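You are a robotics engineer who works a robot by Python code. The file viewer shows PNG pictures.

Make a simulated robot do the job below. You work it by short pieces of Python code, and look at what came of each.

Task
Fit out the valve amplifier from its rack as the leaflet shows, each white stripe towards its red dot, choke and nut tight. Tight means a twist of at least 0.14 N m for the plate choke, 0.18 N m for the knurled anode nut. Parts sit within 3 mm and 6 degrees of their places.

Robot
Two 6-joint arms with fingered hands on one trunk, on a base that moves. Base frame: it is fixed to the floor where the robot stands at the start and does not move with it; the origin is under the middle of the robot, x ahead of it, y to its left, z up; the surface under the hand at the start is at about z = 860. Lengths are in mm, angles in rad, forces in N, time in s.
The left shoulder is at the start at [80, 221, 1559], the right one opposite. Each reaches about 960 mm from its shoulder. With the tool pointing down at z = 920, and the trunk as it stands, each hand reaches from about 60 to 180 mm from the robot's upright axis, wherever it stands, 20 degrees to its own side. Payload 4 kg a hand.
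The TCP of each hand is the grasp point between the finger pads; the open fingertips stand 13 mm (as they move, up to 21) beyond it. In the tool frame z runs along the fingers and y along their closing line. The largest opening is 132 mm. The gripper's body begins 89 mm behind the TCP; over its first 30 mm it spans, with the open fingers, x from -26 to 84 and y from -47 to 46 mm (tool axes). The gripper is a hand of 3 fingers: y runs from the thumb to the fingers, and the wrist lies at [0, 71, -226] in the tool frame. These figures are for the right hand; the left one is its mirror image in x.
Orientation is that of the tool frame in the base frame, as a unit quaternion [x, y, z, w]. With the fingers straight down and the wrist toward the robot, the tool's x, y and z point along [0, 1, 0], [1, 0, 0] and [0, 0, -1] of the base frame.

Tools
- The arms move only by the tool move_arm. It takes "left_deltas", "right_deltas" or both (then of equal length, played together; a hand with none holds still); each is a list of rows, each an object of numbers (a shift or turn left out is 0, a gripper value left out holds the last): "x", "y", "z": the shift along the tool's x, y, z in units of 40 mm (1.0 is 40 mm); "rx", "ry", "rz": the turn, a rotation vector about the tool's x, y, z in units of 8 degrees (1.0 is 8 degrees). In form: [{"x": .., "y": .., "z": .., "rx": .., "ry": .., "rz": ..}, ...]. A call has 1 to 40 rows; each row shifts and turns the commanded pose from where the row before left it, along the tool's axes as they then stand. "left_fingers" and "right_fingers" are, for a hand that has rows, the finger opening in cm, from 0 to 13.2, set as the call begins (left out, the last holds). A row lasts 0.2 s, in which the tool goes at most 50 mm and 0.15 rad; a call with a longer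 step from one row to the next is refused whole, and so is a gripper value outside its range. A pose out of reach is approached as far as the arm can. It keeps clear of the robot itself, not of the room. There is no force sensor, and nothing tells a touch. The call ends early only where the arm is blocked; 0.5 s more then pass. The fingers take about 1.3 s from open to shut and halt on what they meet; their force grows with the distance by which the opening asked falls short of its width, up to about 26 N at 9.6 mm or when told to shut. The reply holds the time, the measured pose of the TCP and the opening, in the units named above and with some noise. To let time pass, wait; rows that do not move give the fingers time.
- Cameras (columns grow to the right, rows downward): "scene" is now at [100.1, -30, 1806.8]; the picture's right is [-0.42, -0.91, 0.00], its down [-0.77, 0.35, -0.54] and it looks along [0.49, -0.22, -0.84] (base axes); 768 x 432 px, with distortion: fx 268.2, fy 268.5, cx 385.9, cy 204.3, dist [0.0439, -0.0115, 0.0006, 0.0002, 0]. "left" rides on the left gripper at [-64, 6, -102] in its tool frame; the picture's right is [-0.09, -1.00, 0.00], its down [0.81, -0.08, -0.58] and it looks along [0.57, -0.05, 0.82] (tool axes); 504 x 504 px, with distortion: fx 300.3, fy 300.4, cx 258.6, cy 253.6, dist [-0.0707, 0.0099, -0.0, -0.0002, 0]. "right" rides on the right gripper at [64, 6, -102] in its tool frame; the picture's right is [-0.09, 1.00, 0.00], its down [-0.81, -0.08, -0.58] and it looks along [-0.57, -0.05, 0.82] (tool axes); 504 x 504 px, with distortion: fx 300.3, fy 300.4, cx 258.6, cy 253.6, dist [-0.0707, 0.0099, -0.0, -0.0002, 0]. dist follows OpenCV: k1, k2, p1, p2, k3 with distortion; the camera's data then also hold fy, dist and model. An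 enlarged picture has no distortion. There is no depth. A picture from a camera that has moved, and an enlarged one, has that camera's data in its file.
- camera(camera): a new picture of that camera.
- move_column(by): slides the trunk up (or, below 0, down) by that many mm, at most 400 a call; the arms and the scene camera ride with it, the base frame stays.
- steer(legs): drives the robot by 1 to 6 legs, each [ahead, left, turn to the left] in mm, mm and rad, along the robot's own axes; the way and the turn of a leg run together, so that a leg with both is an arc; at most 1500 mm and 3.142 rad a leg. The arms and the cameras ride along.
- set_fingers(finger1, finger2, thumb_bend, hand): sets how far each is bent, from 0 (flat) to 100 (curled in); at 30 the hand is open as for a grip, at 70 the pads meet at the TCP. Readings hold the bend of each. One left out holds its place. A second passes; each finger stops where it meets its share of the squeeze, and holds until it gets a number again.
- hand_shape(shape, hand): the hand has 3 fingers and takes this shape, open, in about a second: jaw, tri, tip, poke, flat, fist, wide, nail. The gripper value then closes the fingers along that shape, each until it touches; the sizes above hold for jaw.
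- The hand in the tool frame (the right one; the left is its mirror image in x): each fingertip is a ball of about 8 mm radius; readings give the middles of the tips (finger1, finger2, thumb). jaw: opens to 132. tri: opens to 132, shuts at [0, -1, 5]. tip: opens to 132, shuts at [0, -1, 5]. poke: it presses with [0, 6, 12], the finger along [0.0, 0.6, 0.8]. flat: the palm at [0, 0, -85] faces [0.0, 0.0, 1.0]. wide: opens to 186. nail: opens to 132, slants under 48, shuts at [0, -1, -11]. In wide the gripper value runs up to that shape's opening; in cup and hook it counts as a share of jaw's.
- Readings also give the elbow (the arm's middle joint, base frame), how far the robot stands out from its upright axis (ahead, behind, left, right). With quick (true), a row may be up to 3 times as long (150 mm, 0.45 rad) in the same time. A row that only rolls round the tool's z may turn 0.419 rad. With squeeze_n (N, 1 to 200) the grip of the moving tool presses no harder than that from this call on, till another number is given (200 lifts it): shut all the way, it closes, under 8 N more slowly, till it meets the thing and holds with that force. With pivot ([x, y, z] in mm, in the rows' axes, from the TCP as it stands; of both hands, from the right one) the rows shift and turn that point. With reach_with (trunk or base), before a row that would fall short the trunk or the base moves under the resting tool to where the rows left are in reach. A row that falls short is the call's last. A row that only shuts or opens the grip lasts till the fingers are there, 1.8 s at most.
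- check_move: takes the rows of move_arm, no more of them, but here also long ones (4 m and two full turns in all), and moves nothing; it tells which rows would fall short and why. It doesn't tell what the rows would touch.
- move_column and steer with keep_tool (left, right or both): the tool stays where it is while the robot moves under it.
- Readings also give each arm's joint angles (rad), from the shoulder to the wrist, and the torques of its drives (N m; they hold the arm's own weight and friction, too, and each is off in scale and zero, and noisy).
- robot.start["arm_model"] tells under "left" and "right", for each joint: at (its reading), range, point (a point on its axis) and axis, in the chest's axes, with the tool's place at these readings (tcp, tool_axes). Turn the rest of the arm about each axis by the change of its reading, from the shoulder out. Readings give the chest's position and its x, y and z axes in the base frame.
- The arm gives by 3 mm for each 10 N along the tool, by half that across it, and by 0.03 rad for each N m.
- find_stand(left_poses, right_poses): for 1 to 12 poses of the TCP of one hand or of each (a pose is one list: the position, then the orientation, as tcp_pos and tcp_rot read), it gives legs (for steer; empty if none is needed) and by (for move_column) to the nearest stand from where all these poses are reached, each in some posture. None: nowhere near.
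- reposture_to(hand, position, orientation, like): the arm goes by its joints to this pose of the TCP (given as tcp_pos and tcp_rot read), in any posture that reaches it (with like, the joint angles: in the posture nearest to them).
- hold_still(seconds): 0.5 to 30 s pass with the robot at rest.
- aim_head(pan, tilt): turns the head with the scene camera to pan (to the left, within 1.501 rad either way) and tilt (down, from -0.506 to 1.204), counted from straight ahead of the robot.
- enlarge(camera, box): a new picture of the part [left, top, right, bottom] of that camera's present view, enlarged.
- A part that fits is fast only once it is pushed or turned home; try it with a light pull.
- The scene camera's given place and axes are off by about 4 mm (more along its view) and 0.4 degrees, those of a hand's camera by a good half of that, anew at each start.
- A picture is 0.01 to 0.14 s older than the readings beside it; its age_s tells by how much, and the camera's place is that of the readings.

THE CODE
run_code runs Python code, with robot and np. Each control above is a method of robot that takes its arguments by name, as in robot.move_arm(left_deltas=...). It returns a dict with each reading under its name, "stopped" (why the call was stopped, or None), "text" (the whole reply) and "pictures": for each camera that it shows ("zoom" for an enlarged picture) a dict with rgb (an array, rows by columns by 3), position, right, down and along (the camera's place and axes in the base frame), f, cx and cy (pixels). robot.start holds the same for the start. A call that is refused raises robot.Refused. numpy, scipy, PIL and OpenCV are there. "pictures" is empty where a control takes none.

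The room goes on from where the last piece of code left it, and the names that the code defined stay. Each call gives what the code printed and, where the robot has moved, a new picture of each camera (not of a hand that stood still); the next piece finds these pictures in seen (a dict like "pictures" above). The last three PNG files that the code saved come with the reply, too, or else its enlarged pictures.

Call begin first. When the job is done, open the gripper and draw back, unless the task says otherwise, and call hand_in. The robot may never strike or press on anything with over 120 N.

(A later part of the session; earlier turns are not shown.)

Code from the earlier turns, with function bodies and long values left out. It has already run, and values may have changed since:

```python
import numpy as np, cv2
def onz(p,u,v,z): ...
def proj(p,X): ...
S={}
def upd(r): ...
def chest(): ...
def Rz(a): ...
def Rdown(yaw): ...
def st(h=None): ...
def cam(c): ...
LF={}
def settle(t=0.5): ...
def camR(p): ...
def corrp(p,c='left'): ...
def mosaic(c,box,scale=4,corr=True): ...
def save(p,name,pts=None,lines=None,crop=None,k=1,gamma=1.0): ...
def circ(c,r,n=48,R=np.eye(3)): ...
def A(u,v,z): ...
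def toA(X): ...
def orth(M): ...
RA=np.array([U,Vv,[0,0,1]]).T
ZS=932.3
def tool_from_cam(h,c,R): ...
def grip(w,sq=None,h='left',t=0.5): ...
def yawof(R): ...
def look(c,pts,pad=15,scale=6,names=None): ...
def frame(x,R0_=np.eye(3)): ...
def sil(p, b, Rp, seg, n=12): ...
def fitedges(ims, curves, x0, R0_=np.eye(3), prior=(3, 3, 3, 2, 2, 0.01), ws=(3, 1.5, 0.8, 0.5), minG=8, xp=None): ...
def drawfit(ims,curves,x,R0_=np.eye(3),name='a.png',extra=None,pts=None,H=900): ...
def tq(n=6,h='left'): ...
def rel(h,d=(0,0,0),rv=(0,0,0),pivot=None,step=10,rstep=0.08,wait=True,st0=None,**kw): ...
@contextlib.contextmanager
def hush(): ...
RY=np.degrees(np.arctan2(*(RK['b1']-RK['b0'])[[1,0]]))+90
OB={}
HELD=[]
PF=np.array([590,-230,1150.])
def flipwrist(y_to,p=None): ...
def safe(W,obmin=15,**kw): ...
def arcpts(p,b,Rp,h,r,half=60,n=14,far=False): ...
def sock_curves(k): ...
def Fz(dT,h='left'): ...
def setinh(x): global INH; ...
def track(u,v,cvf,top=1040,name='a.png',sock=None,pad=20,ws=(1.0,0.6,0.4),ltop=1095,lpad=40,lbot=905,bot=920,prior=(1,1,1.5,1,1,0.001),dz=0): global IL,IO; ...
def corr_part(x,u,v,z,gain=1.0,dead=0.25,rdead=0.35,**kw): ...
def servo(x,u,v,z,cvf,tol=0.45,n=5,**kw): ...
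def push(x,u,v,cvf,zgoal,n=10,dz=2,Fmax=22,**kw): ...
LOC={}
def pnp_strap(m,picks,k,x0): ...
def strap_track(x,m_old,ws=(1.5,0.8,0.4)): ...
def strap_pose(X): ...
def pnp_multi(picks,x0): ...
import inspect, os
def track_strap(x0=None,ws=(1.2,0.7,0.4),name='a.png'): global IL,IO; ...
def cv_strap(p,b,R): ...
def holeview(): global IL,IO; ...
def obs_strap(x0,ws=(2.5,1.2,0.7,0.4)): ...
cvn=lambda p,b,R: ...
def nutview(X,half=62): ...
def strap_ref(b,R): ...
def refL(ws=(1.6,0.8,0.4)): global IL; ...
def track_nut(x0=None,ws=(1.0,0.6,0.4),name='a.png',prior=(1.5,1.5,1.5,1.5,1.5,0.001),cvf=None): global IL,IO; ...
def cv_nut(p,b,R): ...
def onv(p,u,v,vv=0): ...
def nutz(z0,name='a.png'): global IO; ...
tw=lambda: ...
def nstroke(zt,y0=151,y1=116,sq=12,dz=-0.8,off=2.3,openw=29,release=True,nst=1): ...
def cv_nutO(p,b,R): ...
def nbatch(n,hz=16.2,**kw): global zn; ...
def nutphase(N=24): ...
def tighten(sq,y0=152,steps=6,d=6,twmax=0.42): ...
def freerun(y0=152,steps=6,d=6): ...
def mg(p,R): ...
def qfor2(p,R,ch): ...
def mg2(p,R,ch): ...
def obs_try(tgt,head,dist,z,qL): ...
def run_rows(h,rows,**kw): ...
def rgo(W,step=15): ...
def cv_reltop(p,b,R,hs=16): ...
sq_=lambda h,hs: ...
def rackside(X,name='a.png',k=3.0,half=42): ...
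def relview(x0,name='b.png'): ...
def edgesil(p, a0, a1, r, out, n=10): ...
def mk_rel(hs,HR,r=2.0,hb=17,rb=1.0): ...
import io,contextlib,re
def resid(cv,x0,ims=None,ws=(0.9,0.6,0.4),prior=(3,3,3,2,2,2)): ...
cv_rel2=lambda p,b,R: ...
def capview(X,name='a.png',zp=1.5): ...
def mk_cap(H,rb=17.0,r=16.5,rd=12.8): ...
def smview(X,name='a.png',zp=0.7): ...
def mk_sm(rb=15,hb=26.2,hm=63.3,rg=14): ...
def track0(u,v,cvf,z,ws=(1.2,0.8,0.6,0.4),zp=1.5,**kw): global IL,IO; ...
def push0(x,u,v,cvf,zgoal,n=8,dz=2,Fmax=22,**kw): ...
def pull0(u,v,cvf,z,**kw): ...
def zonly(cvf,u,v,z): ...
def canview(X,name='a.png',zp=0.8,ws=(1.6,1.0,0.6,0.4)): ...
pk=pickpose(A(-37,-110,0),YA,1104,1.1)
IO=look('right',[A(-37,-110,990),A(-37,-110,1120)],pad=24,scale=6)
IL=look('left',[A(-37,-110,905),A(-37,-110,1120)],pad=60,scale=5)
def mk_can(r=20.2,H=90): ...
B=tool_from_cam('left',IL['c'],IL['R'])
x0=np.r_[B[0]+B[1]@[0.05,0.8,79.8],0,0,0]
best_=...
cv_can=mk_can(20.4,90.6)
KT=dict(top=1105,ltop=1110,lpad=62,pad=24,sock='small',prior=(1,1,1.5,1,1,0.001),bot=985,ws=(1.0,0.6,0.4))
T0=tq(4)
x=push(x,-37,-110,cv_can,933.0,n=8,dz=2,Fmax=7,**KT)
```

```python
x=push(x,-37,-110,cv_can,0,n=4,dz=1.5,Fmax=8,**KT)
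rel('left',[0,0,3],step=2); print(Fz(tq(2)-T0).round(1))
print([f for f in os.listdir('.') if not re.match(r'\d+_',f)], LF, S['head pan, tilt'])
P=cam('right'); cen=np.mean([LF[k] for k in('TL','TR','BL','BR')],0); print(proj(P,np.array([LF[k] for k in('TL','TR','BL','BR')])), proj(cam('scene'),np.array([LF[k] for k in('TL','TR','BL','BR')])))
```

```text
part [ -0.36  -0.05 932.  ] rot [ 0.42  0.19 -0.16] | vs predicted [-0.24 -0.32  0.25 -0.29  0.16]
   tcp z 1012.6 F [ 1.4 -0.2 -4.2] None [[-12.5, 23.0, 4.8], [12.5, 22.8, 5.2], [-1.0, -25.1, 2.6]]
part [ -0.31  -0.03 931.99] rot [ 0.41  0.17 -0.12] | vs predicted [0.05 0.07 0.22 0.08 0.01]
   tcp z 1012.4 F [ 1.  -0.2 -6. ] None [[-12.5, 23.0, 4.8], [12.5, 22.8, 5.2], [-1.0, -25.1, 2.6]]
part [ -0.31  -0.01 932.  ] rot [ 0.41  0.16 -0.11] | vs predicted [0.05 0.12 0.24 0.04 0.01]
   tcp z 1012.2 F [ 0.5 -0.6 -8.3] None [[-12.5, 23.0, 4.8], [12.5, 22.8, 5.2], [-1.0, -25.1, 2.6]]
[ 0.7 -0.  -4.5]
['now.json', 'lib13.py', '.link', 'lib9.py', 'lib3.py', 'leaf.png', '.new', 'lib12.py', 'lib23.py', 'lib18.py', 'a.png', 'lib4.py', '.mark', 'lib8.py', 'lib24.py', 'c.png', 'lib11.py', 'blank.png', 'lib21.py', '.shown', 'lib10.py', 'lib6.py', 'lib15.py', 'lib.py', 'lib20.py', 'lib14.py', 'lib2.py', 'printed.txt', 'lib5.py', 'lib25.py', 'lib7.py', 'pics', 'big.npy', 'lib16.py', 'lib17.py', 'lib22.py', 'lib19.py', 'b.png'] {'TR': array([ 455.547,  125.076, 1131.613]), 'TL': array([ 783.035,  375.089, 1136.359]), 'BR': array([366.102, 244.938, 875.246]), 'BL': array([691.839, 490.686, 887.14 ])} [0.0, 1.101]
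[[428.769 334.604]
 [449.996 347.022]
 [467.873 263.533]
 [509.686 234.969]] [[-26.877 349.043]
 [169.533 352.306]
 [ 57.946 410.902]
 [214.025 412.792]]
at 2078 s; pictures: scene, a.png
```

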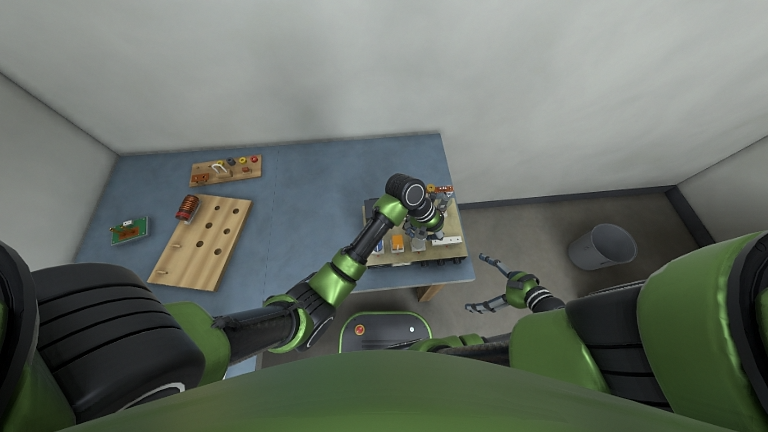

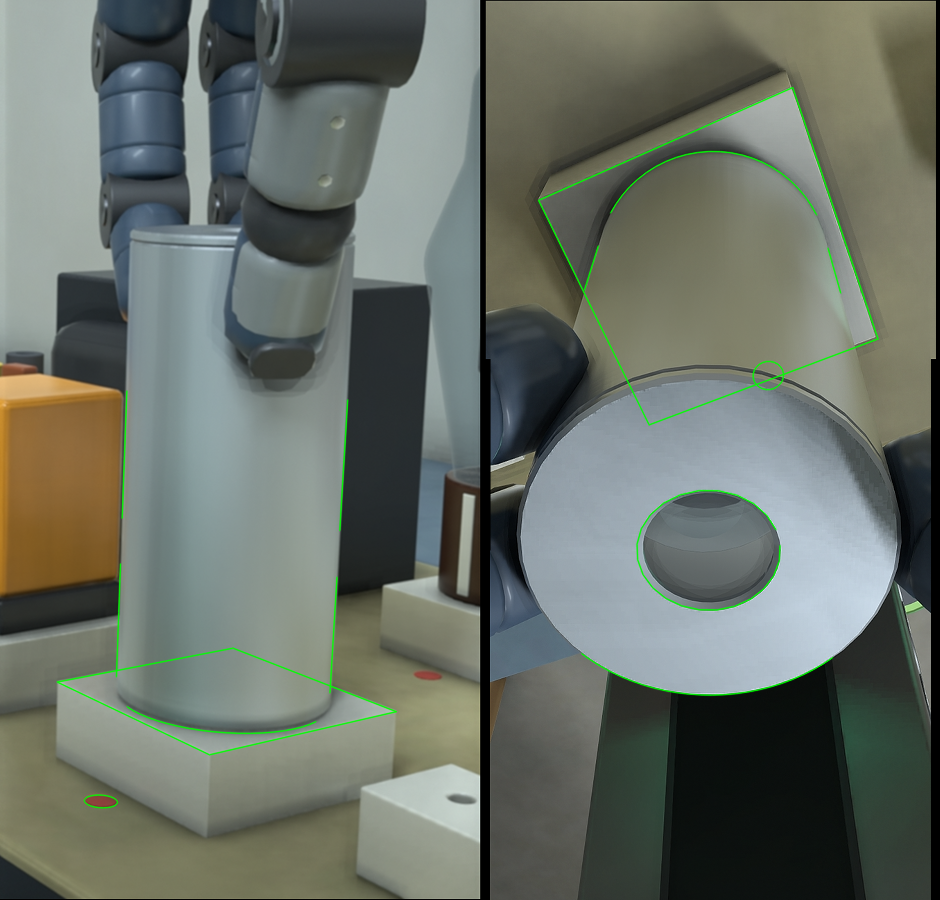

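View /workdir/runs/start0/leaf.png

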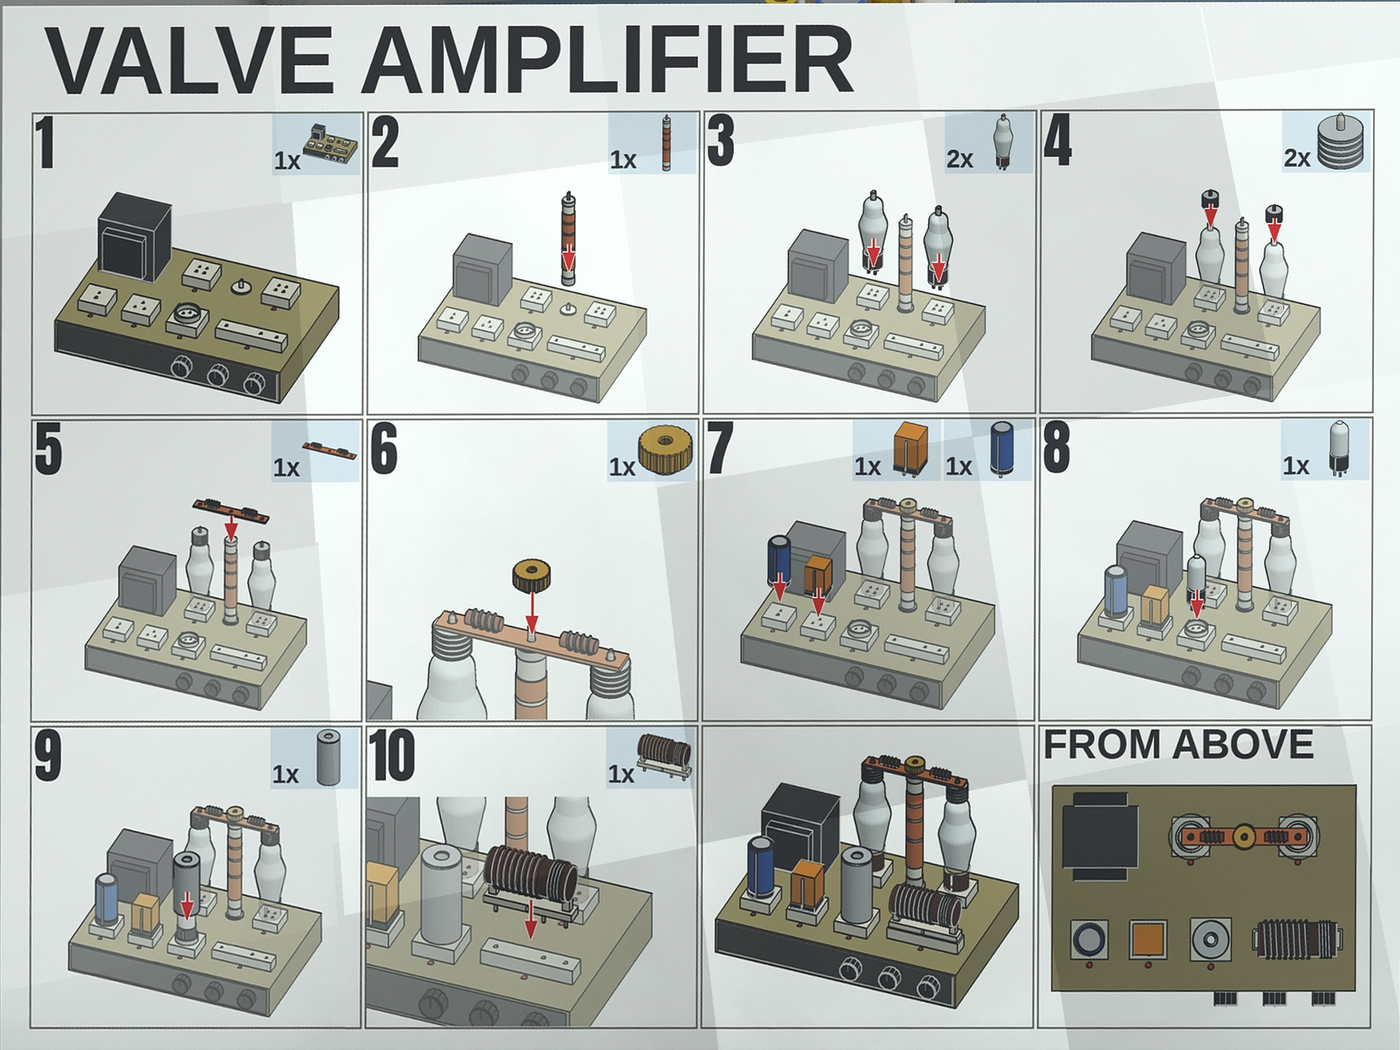

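```python
x=push(x,-37,-110,cv_can,0,n=4,dz=2,Fmax=13,**KT)
rel('left',[0,0,4],step=2)
for i in range(5):
    rel('left',[0,0,1.5],step=2); F=Fz(tq(3)-T0); x=track(-37,-110,cv_can,**KT); print('   F',F.round(1))
    if F[2]>3 or x[2]>932.8: break
```

```text
part [ -0.32  -0.01 932.  ] rot [ 0.41  0.16 -0.11] | vs predicted [ 0.    0.02 -0.01 -0.    0.01]
   tcp z 1012.2 F [ 0.5 -0.6 -8.3] None [[-12.5, 23.0, 4.8], [12.5, 22.8, 5.2], [-1.0, -25.1, 2.6]]
part [ -0.32  -0.01 931.98] rot [ 0.43  0.15 -0.12] | vs predicted [0.04 0.2  0.34 0.09 0.02]
   tcp z 1013.1 F [  0.2  -1.2 -12.3] None [[-12.5, 23.0, 4.8], [12.5, 22.8, 5.2], [-1.0, -25.1, 2.6]]
part [ -0.26  -0.05 932.01] rot [ 0.42  0.14 -0.08] | vs predicted [ 0.05  0.18  0.13  0.02 -0.01]
   tcp z 1012.9 F [ -0.1  -1.9 -14.8] None [[-12.5, 23.0, 4.8], [12.5, 22.8, 5.2], [-1.0, -25.1, 2.6]]
part [ -0.16  -0.09 932.1 ] rot [ 0.34  0.09 -0.03] | vs predicted [ 0.03 -0.46 -0.98 -0.3  -0.05]
   F [-0.4  1.3 -4.5]
part [ -0.15  -0.1  932.11] rot [ 0.3   0.08 -0.05] | vs predicted [ 0.01 -0.22 -0.23 -0.1   0.01]
   F [-0.7  2.9 -2.5]
part [ -0.11  -0.14 932.18] rot [ 0.31 -0.02 -0.08] | vs predicted [ 0.09  0.14 -0.29 -0.07 -0.03]
   F [-1.  -0.1 -0.4]
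part [ -0.07  -0.15 932.23] rot [ 0.26 -0.03 -0.09] | vs predicted [-0.09 -0.24 -0.34 -0.01  0.  ]
   F [-0.9  2.7  3.1]
at 2097 s; pictures: scene, a.png
```

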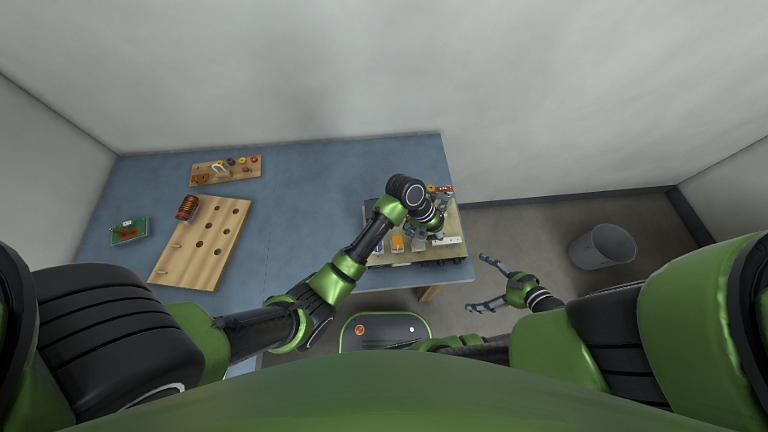

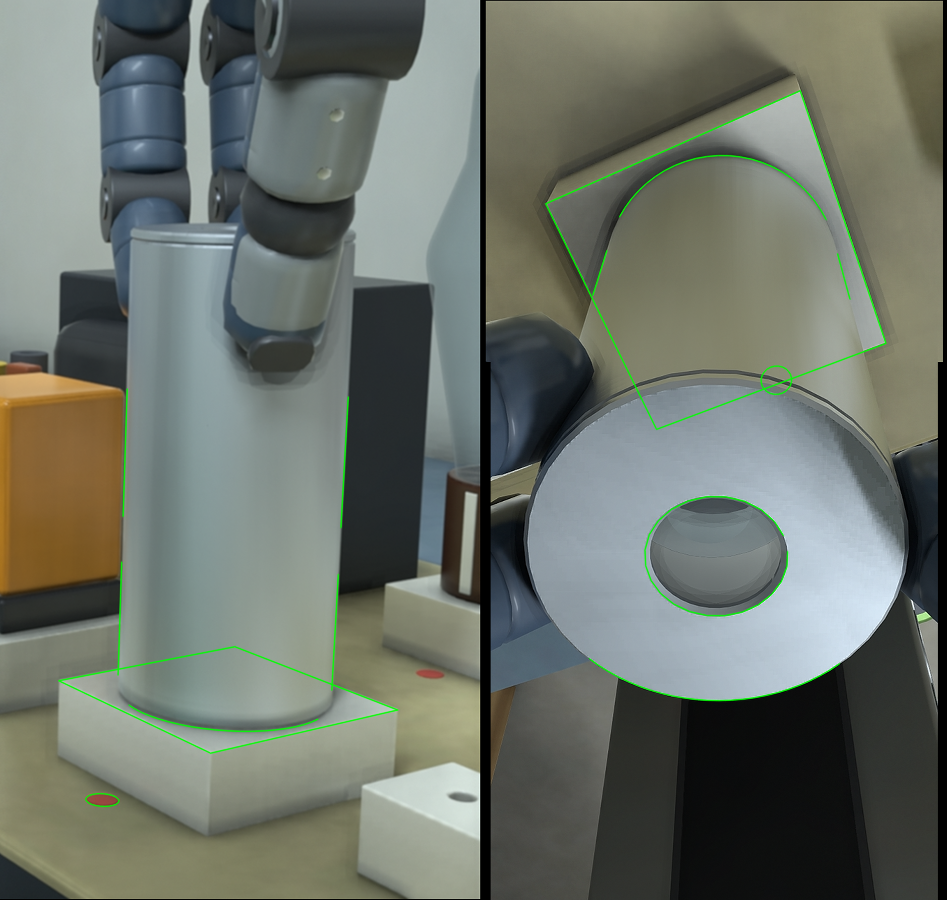

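```python
rel('left',[0,0,-2.5],step=2); print(Fz(tq(2)-T0).round(1))
grip(52); HELD[:]=[]
rel('left',[0,0,20],step=5); rel('left',[0,0,45],step=15)
OB['small']=(*A(-37,-110,0)[:2],21,1024)
with hush(): IO=look('right',[A(-37,-110,915),A(-37,-110,1030)],pad=28,scale=6)
x,e,L=resid(cv_can,np.r_[A(-37,-110,932.2),0,0,0],ims=[IO],prior=(.3,.3,1,.5,.5,.001)); print((toA(x[:3])-[-37,-110,0]).round(2),x[3:].round(2),e)
save(IO,'b.png',k=1.1,lines=cv_can(IO,*frame(x,RA)))
CO=np.array([920,-78,927.]); c,C=chest()
for dz in (0,-40,-70,-100):
    ch=(c+[0,0,dz],C); print(dz,[(y,mg2(CO,Rdown(y),ch),mg2(CO+[0,0,60],Rdown(y),ch)[0]) for y in (210.1,)],[(y,z,mg2(A(60,-110,z),Rdown(y),ch)[0]) for y in (313.6,133.6) for z in (975,1020)])
ch=(c+[0,0,28],C); print(28,[(y,z,mg2(A(60,-110,z),Rdown(y),ch)[0]) for y in (313.6,320,325) for z in (975,1000,1020)])
```

```text
[-1.1  2.6 -0.4]
grip 51.5 [[-12.4, 34.2, 4.4], [12.5, 34.7, 5.6], [0.1, -35.0, 3.6]] [54.0, 55.0, 54.0]
[  0.01   0.01 932.13] [ 0.11 -0.06 -0.  ] 0.04266145801540308
0 [(210.1, (-1, 0), 0.74)] [(313.6, 975, 0.1), (313.6, 1020, -1), (133.6, 975, 0.65), (133.6, 1020, 0.55)]
-40 [(210.1, (0.63, 175), 0.66)] [(313.6, 975, -1), (313.6, 1020, -1), (133.6, 975, 0.56), (133.6, 1020, 0.46)]
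-70 [(210.1, (0.72, 151), 0.61)] [(313.6, 975, -1), (313.6, 1020, -1), (133.6, 975, 0.49), (133.6, 1020, 0.39)]
-100 [(210.1, (0.66, 138), 0.57)] [(313.6, 975, -1), (313.6, 1020, -1), (133.6, 975, 0.42), (133.6, 1020, 0.33)]
28 [(313.6, 975, 0.18), (313.6, 1000, 0.1), (313.6, 1020, 0.05), (320, 975, 0.22), (320, 1000, 0.15), (320, 1020, 0.09), (325, 975, 0.25), (325, 1000, 0.18), (325, 1020, 0.13)]
at 2105 s; pictures: scene, left, b.png
```

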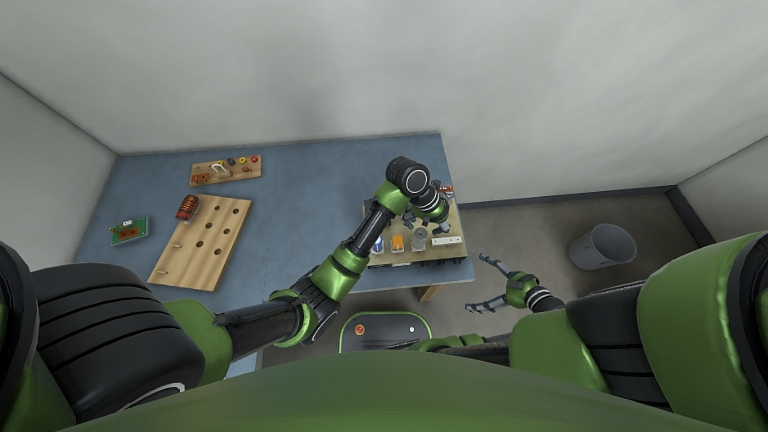

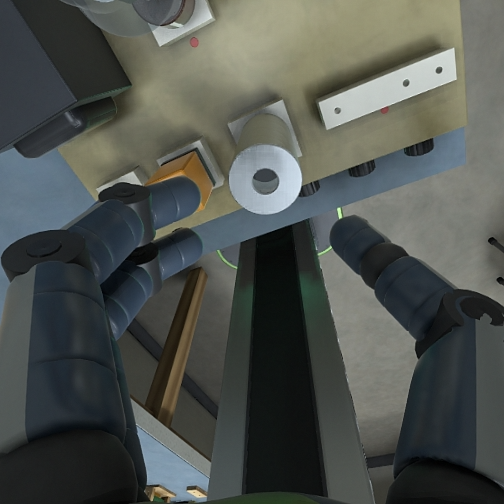

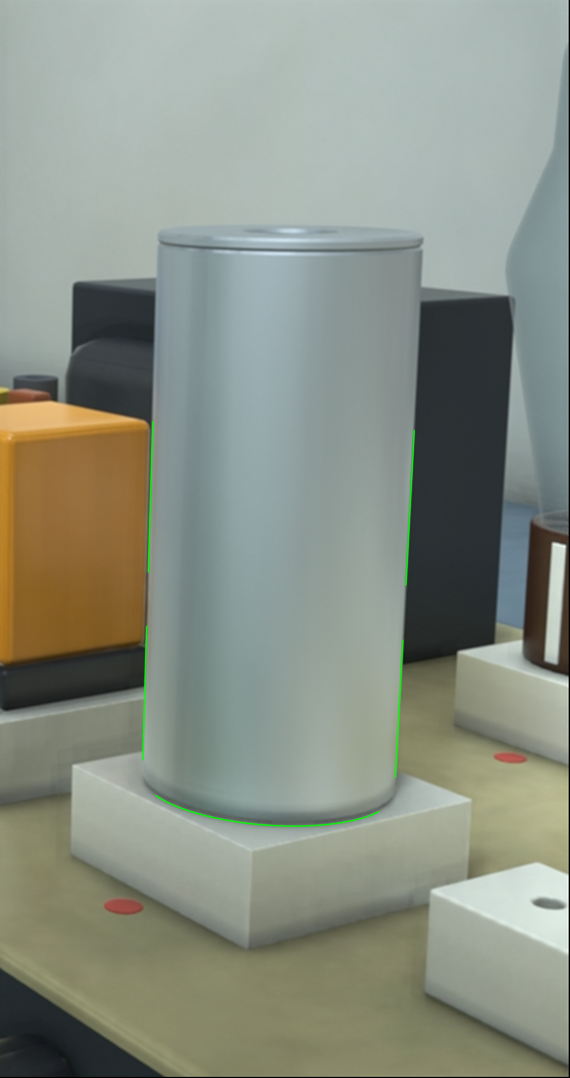

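```python
safe([(pk[0],pk[1]),(A(-107,-135,1122),Rdown(35)),(np.array([420,-320,1135.]),Rdown(55)),(PF,Rdown(85))],obmin=15)
flipwrist(212); grip(64)
safe([(np.array([720,-150,1120.]),Rdown(212))])
upd(robot.move_column(by=-60)); settle()
safe([(np.array([900,-85,1030.]),Rdown(210.1)),(np.array([920,-78,990.]),Rdown(210.1))],obmin=10); st('left')
M1=mosaic('left',[170,30,350,330],4); save(M1,'b.png'); rackside(np.array([920,-78,935.]),'c.png')
```

```text
{'leaf': 155, 'wall': 353, 'z': 1082, 'arm': 101, 'ob': 58, 'err': np.float64(0.0), 'margin': 0.08}
clear {'leaf': 153, 'wall': 238, 'z': 1120, 'arm': 164, 'ob': 245}
grip 63.8 [[-11.5, 40.4, 4.8], [11.8, 40.5, 5.7], [-0.1, -40.3, 3.8]] [51.0, 51.0, 51.0]
{'leaf': 153, 'wall': 339, 'z': 1098, 'arm': 171, 'ob': 214, 'err': np.float64(0.0), 'margin': 0.13}
{'leaf': 131, 'wall': 250, 'z': 968, 'arm': 217, 'ob': 34, 'err': np.float64(0.0), 'margin': 0.41}
left p [920.1 -80.5 991.3] y [-0.867 -0.498  0.004] z [-0.001 -0.006 -1.   ] w 63.9 q [0.745, 0.63, 0.0, 1.052, -0.452, -1.143, -2.391]
base [46.4, -99.1, -0.897] chest [48.9, -99.7, 1498.5] t 2126.8 stopped None
at 2127 s; pictures: scene, right, left, b.png, c.png
```

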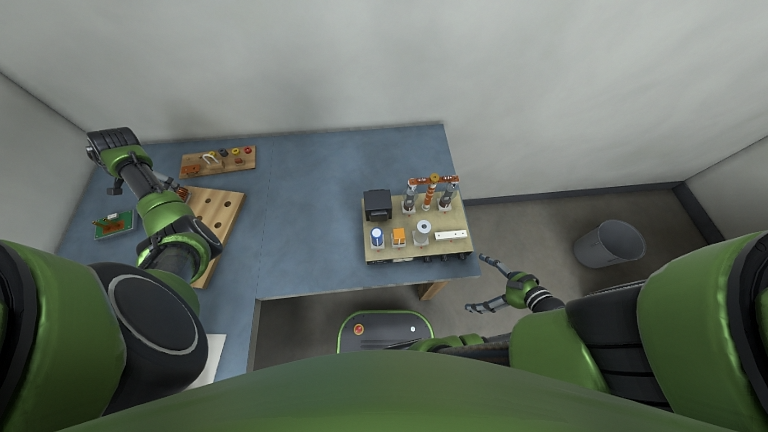

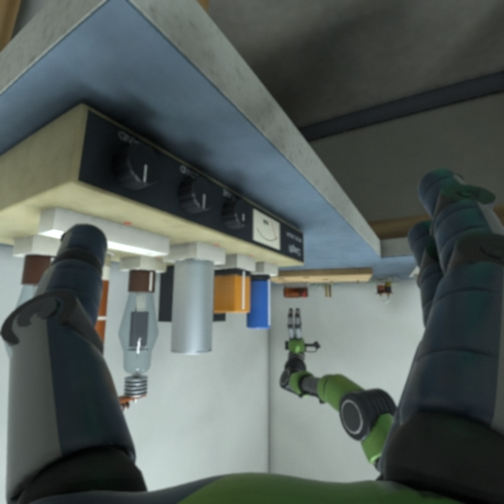

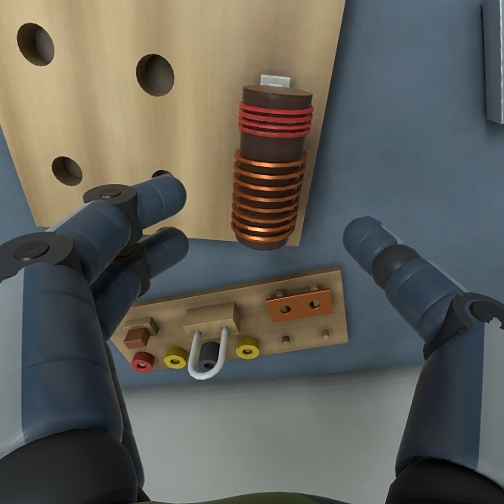

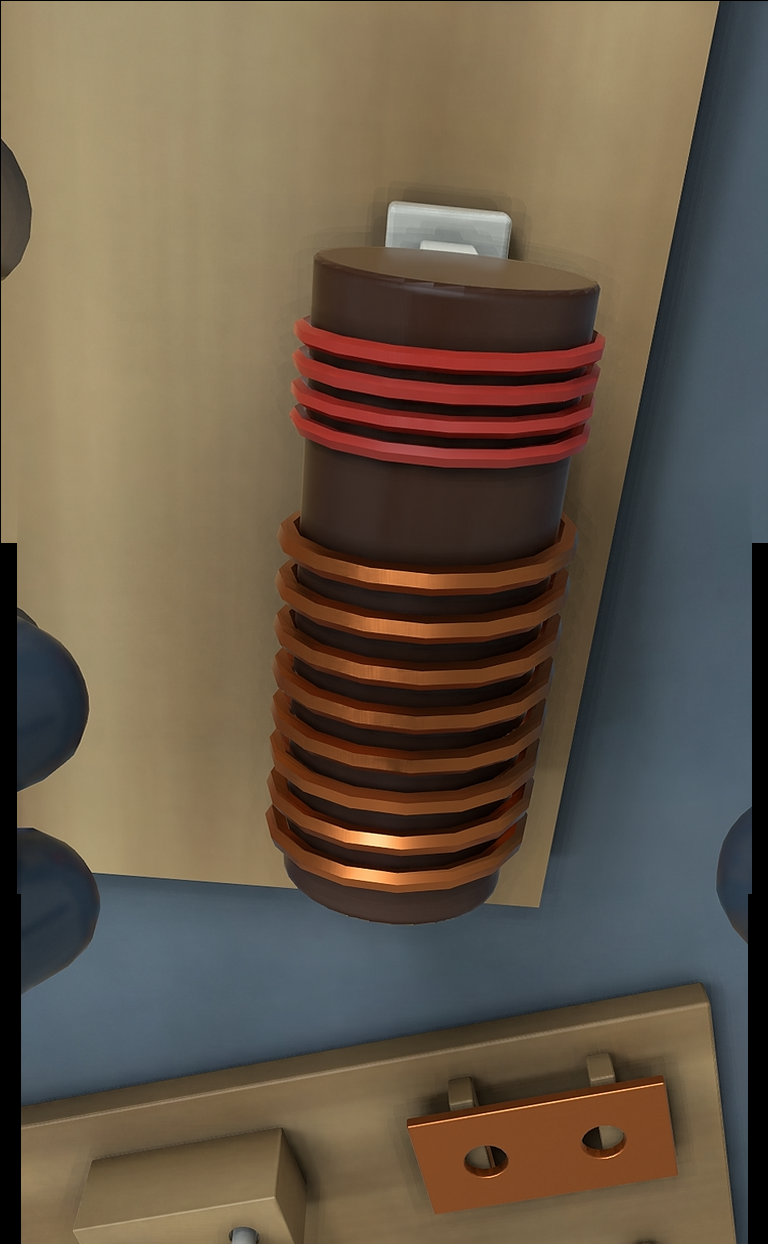

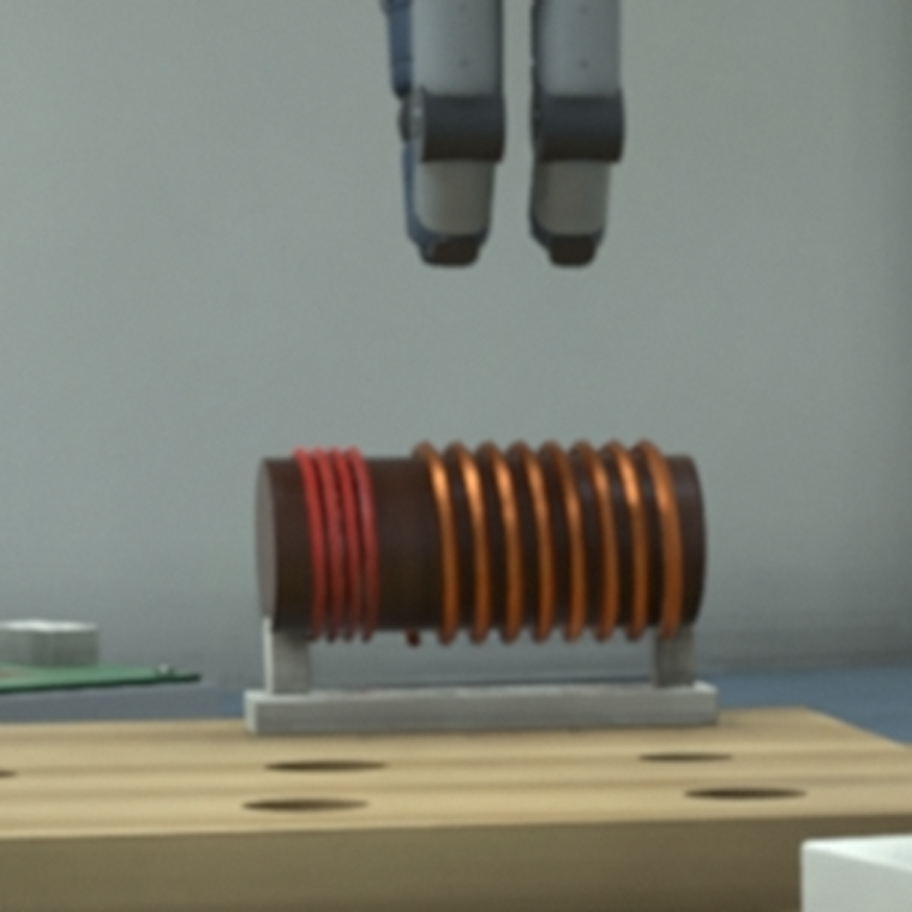

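```python
def axcirc(b,R,u,r,h,a0=0,a1=360,n=40):
    a=np.radians(np.linspace(a0,a1,n)); return b+np.c_[np.full(n,u),r*np.sin(a),h+r*np.cos(a)]@R.T
def mk_coilL(r=18,h=39,L=45,bl=48,bw=9,bh=8):
    def cv(p,b,R):
        P_=lambda u,v,hh=0:b+R@[u,v,hh]; U,V,Z=R.T
        return [edgesil(p,P_(16,0,h),P_(22,0,h),r,s*V,5) for s in(1,-1)]+[edgesil(p,P_(38.5,0,h),P_(L-1.5,0,h),r,s*V,5) for s in(1,-1)]+[axcirc(b,R,-L+0.4,r-0.2,h,-45,45,14),axcirc(b,R,L-0.2,r-0.3,h,125,235,16)]+[edgesil(p,P_(bl-7,s*(bw-1),bh-1),P_(bl-2,s*(bw-1),bh-1),1,s*V,4) for s in(1,-1)]+[edgesil(p,P_(bl-1,-6,1),P_(bl-1,6,1),1,U,6)]
    return cv
RC_=Rz(RY+90); M1['cam']='left'
e1=onz(M1,456,270,921.7); print(e1, onz(M1,448,206,884), onz(M1,390,922,939.7))
cx=(e1+onz(M1,390,922,939.7))/2; x0=np.r_[cx[:2],882.7,0,0,0]
for r in (17.5,18,18.5):
  for L in (44,45,46):
    buf=io.StringIO()
    with contextlib.redirect_stdout(buf): xx=fitedges([M1],mk_coilL(r=r,L=L),x0,RC_,prior=(3,3,.3,.001,.001,2),ws=(2,1.2,0.6,0.4))
    Ls=[l for l in eval(buf.getvalue().split('fit res')[1]) if l]; print(r,L,xx.round(1),np.sqrt(np.mean([l[1]**2+l[2]**2 for l in Ls])).round(2),[l[1] for l in Ls])
    if (r,L)==(18,45): xc=xx
drawfit([M1],mk_coilL(),xc,RC_,name='a.png',H=1200)
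```

```text
[899.206 -40.249 921.7  ] [897.076 -36.571 884.   ] [ 942.099 -115.164  939.7  ]
17.5 44 [920.9 -77.9 882.8  -0.   -0.   -0.3] 0.15 [0.13, -0.06, 0.21, -0.22, -0.02, 0.03, -0.03, -0.05, 0.26]
17.5 45 [921.6 -78.9 879.7   0.    0.   -0.2] 0.18 [0.22, -0.24, 0.22, -0.19, -0.05, -0.09, 0.09, -0.19, -0.2]
17.5 46 [921.4 -78.1 879.3  -0.    0.   -0.2] 0.15 [0.11, -0.19, 0.13, -0.17, -0.03, 0.08, 0.25, -0.04, 0.09]
18 44 [921.1 -78.  881.9  -0.   -0.   -0.3] 0.12 [-0.19, 0.03, -0.08, 0.15, 0.03, 0.07, 0.07, -0.03, 0.2]
18 45 [921.8 -78.9 878.9   0.    0.   -0.3] 0.18 [0.07, -0.22, 0.17, -0.17, -0.03, -0.08, 0.18, -0.17, -0.25]
18 46 [921.4 -78.3 878.5   0.   -0.   -0.2] 0.14 [0.04, -0.05, 0.12, -0.22, -0.02, -0.1, 0.1, -0.25, 0.01]
18.5 44 [921.  -78.2 881.2  -0.   -0.   -0.4] 0.14 [0.12, 0.11, 0.02, 0.06, -0.05, -0.21, 0.15]
18.5 45 [921.9 -79.1 878.    0.    0.   -0.4] 0.2 [-0.23, 0.15, -0.13, 0.23, 0.02, -0.03, 0.26, -0.11, -0.26]
18.5 46 [921.5 -78.3 877.7   0.    0.   -0.4] 0.18 [-0.21, 0.13, -0.09, 0.22, 0.02, -0.11, 0.26, -0.11, -0.06]
at 2127 s; pictures: a.png
```

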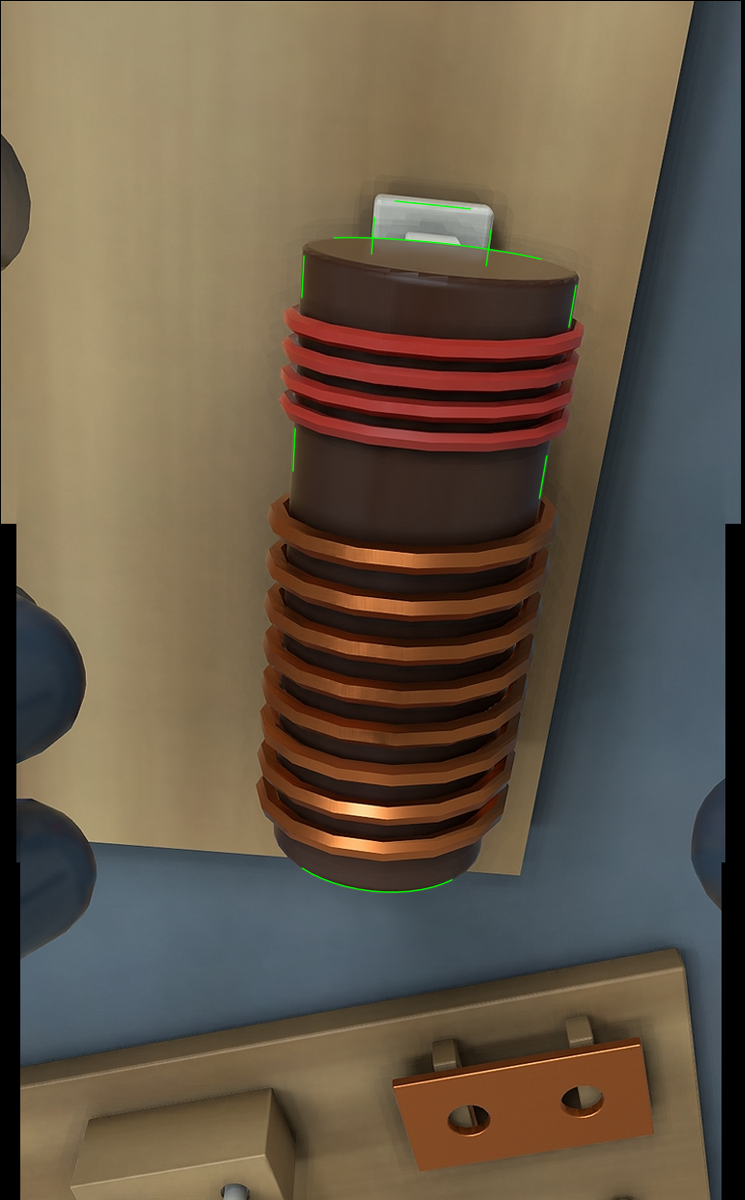

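```python
cv_coL=mk_coilL(r=18,L=44,bl=48.5)
def coilview(x0,name='a.png',ws=(2,1.2,0.6,0.4),prior=(3,3,1.5,.001,.001,2)):
    P=corrp(cam('left')); b,R=frame(x0,RC_); uv=proj(P,np.array([b+R@[50,0,0],b+R@[44,0,60],b+R@[-44,0,60]]))
    m=mosaic('left',[190,max(0,uv[:,1].min()-15),345,min(504,uv[:,1].max()+15)],4); m['cam']='left'
    with hush(): x=fitedges([m],cv_coL,x0,RC_,prior=prior,ws=ws)
    b,R=frame(x,RC_); p,Rt=tool_from_cam('left',m['position'],orth(camR(m))); o=Rt.T@(b+R@[-1.5,0,39]-p); ye=(yawof(Rt)-(RY+180+x[5])+180)%360-180
    print('coil',x.round(1),'axis point in tool',o.round(2),'yaw err %.2f'%ye); save(m,name,lines=cv_coL(m,b,R),k=min(1,1000/m['rgb'].shape[0])); return x,o,ye
xc=np.r_[921.1,-78,881.9,0,0,-0.3]
xc,o,ye=coilview(xc); R=Rdown(210.1)
grip(56)
rel('left',R@[o[0],o[1]+0.5,0]+[0,0,-36],[0,0,-ye],step=8)
xc,o,ye=coilview(xc,'b.png')
rel('left',R@[o[0]*0.8,(o[1]+0.5)*0.8,0]+[0,0,-(o[2]-4.5)],[0,0,-ye*0.7],step=6)
xc,o,ye=coilview(xc); rackside(np.array([920,-78,925.]),'c.png'); st('left')
```

```text
coil [921.1 -78.  881.9  -0.    0.   -0.3] axis point in tool [ 1.18 -2.6  70.09] yaw err 0.05
grip 56.1 [[-12.4, 35.8, 4.8], [12.0, 36.6, 5.2], [0.5, -38.1, 4.2]] [53.0, 53.0, 53.0]
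coil [921.2 -78.1 880.1  -0.    0.   -0.1] axis point in tool [-0.44  0.53 34.61] yaw err 0.09
coil [922.3 -79.5 877.8  -0.    0.   -0.5] axis point in tool [ 0.9  -1.19  8.23] yaw err 0.42
left p [922.9 -81.2 924.8] y [-0.866 -0.5    0.004] z [-0.001 -0.006 -1.   ] w 56.1 q [0.747, 0.668, 0.0, 0.792, -0.511, -0.946, -2.272]
base [46.4, -99.1, -0.897] chest [48.9, -99.7, 1498.5] t 2133.2 stopped None
at 2133 s; pictures: scene, left, b.png, a.png, c.png
```

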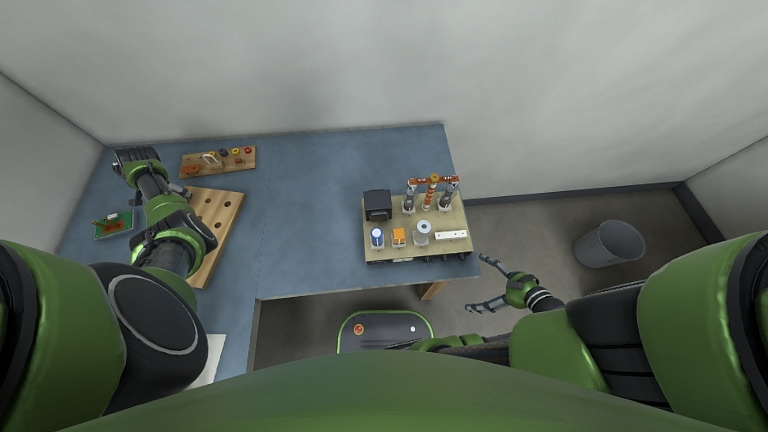

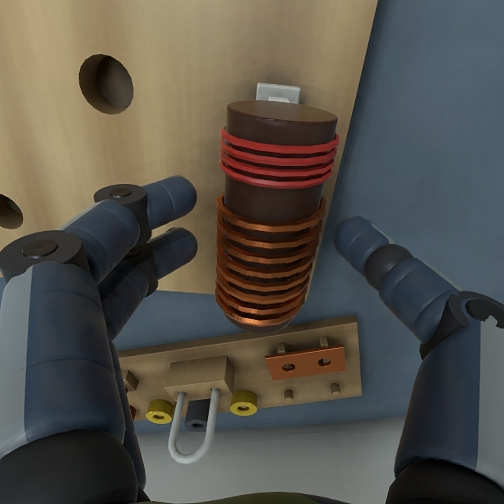

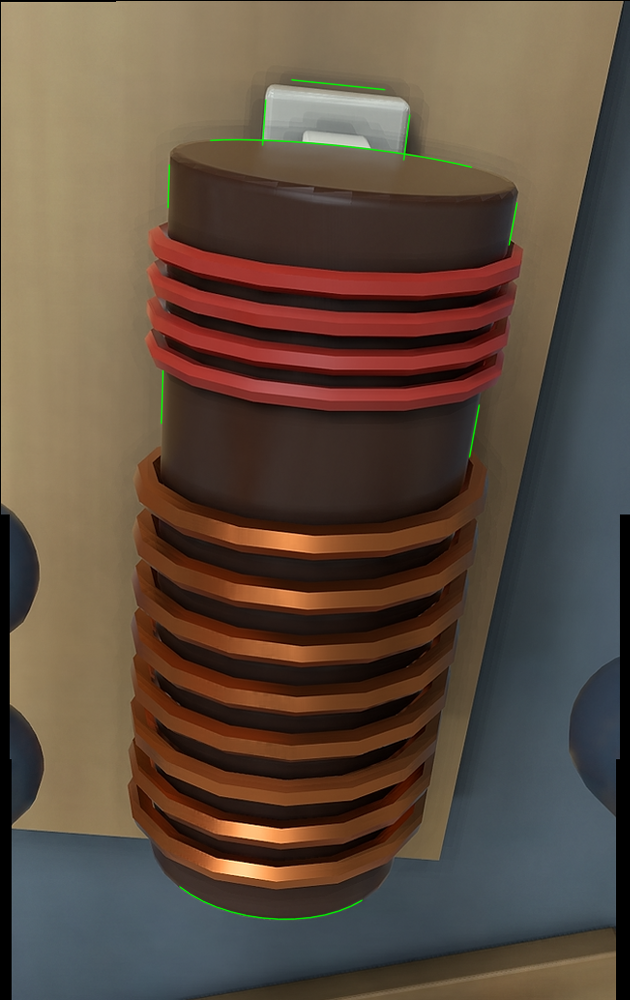

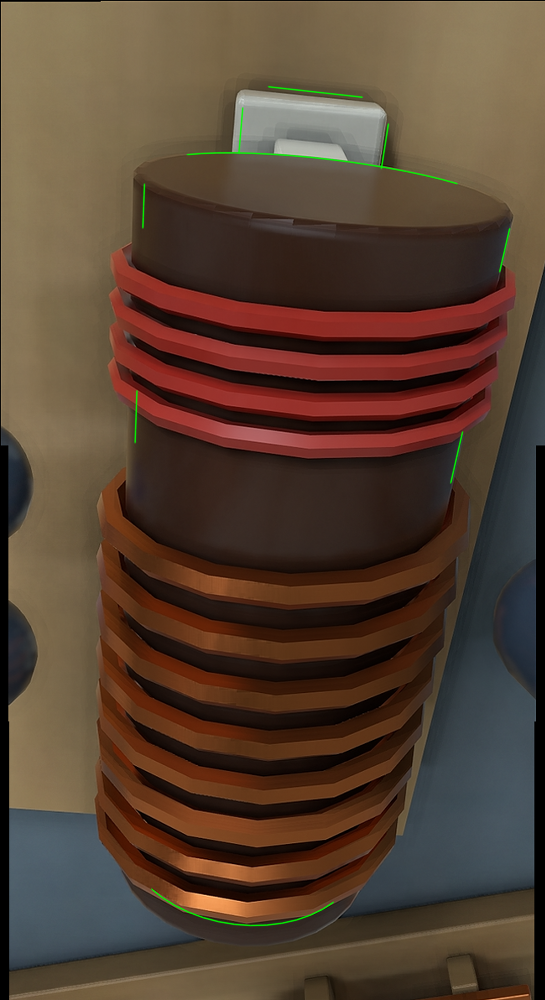

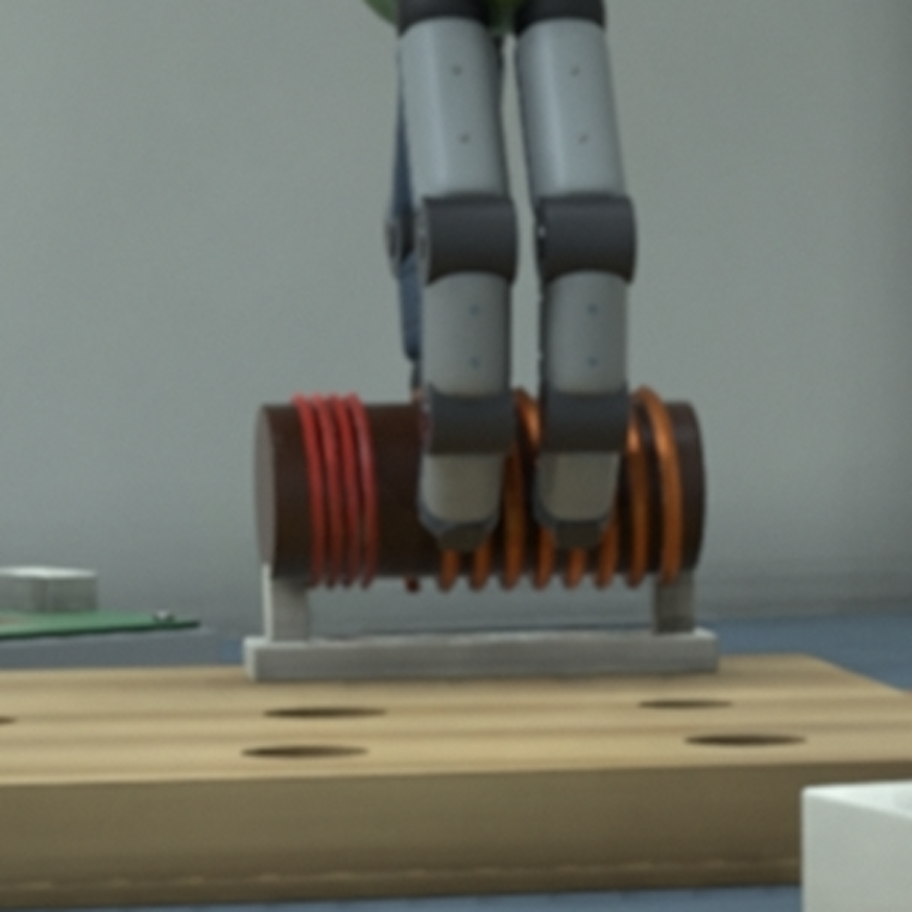

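```python
xc,o,ye=coilview(np.r_[921.2,-78.1,881.5,0,0,-0.2],'b.png',ws=(1.5,1.0,0.6,0.4),prior=(2,2,1,.001,.001,1))
rel('left',R@[o[0]*0.8,(o[1]+0.5)*0.8,0]+[0,0,np.clip(4.7-o[2],0,2.5)],step=3)
T0=tq(2); grip(48); grip(0,sq=5,t=1); grip(0,sq=20)
xc,o,ye=coilview(xc,'b.png',ws=(1.5,1.0,0.6,0.4),prior=(2,2,1,.001,.001,1))
for i in range(4):
    rel('left',[0,0,4],step=2); print(Fz(tq(1)-T0).round(1),S['left_fingertips'])
rackside(np.array([920,-78,925.]),'c.png')
```

```text
coil [921.7 -79.3 881.6  -0.   -0.   -0. ] axis point in tool [ 0.44 -0.77  4.49] yaw err -0.09
grip 48.2 [[-12.1, 32.1, 5.0], [12.1, 31.3, 5.0], [-1.0, -32.7, 3.6]] [55.0, 56.0, 55.0]
grip 38.4 [[-12.5, 26.4, 4.7], [11.3, 26.5, 4.5], [0.1, -28.0, 4.6]] [59.0, 59.0, 58.0]
grip 37.3 [[-12.5, 26.4, 4.7], [12.3, 26.2, 5.1], [0.1, -26.3, 2.4]] [59.0, 59.0, 59.0]
coil [920.8 -80.  881.7  -0.   -0.   -0.1] axis point in tool [0.42 0.38 4.38] yaw err -0.01
[0.2 0.1 1.3] [[-12.5, 26.4, 4.7], [12.3, 26.2, 5.1], [0.1, -26.3, 2.4]]
[ 0.3 -0.3  1.1] [[-12.5, 26.4, 4.7], [12.3, 26.2, 5.1], [0.1, -26.3, 2.4]]
[0.2 0.1 1.4] [[-12.5, 26.4, 4.7], [12.3, 26.2, 5.1], [0.1, -26.3, 2.4]]
[ 0.1 -0.2  1.6] [[-12.5, 26.4, 4.7], [12.3, 26.2, 5.1], [0.1, -26.3, 2.4]]
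at 2147 s; pictures: scene, left, b.png, c.png
```

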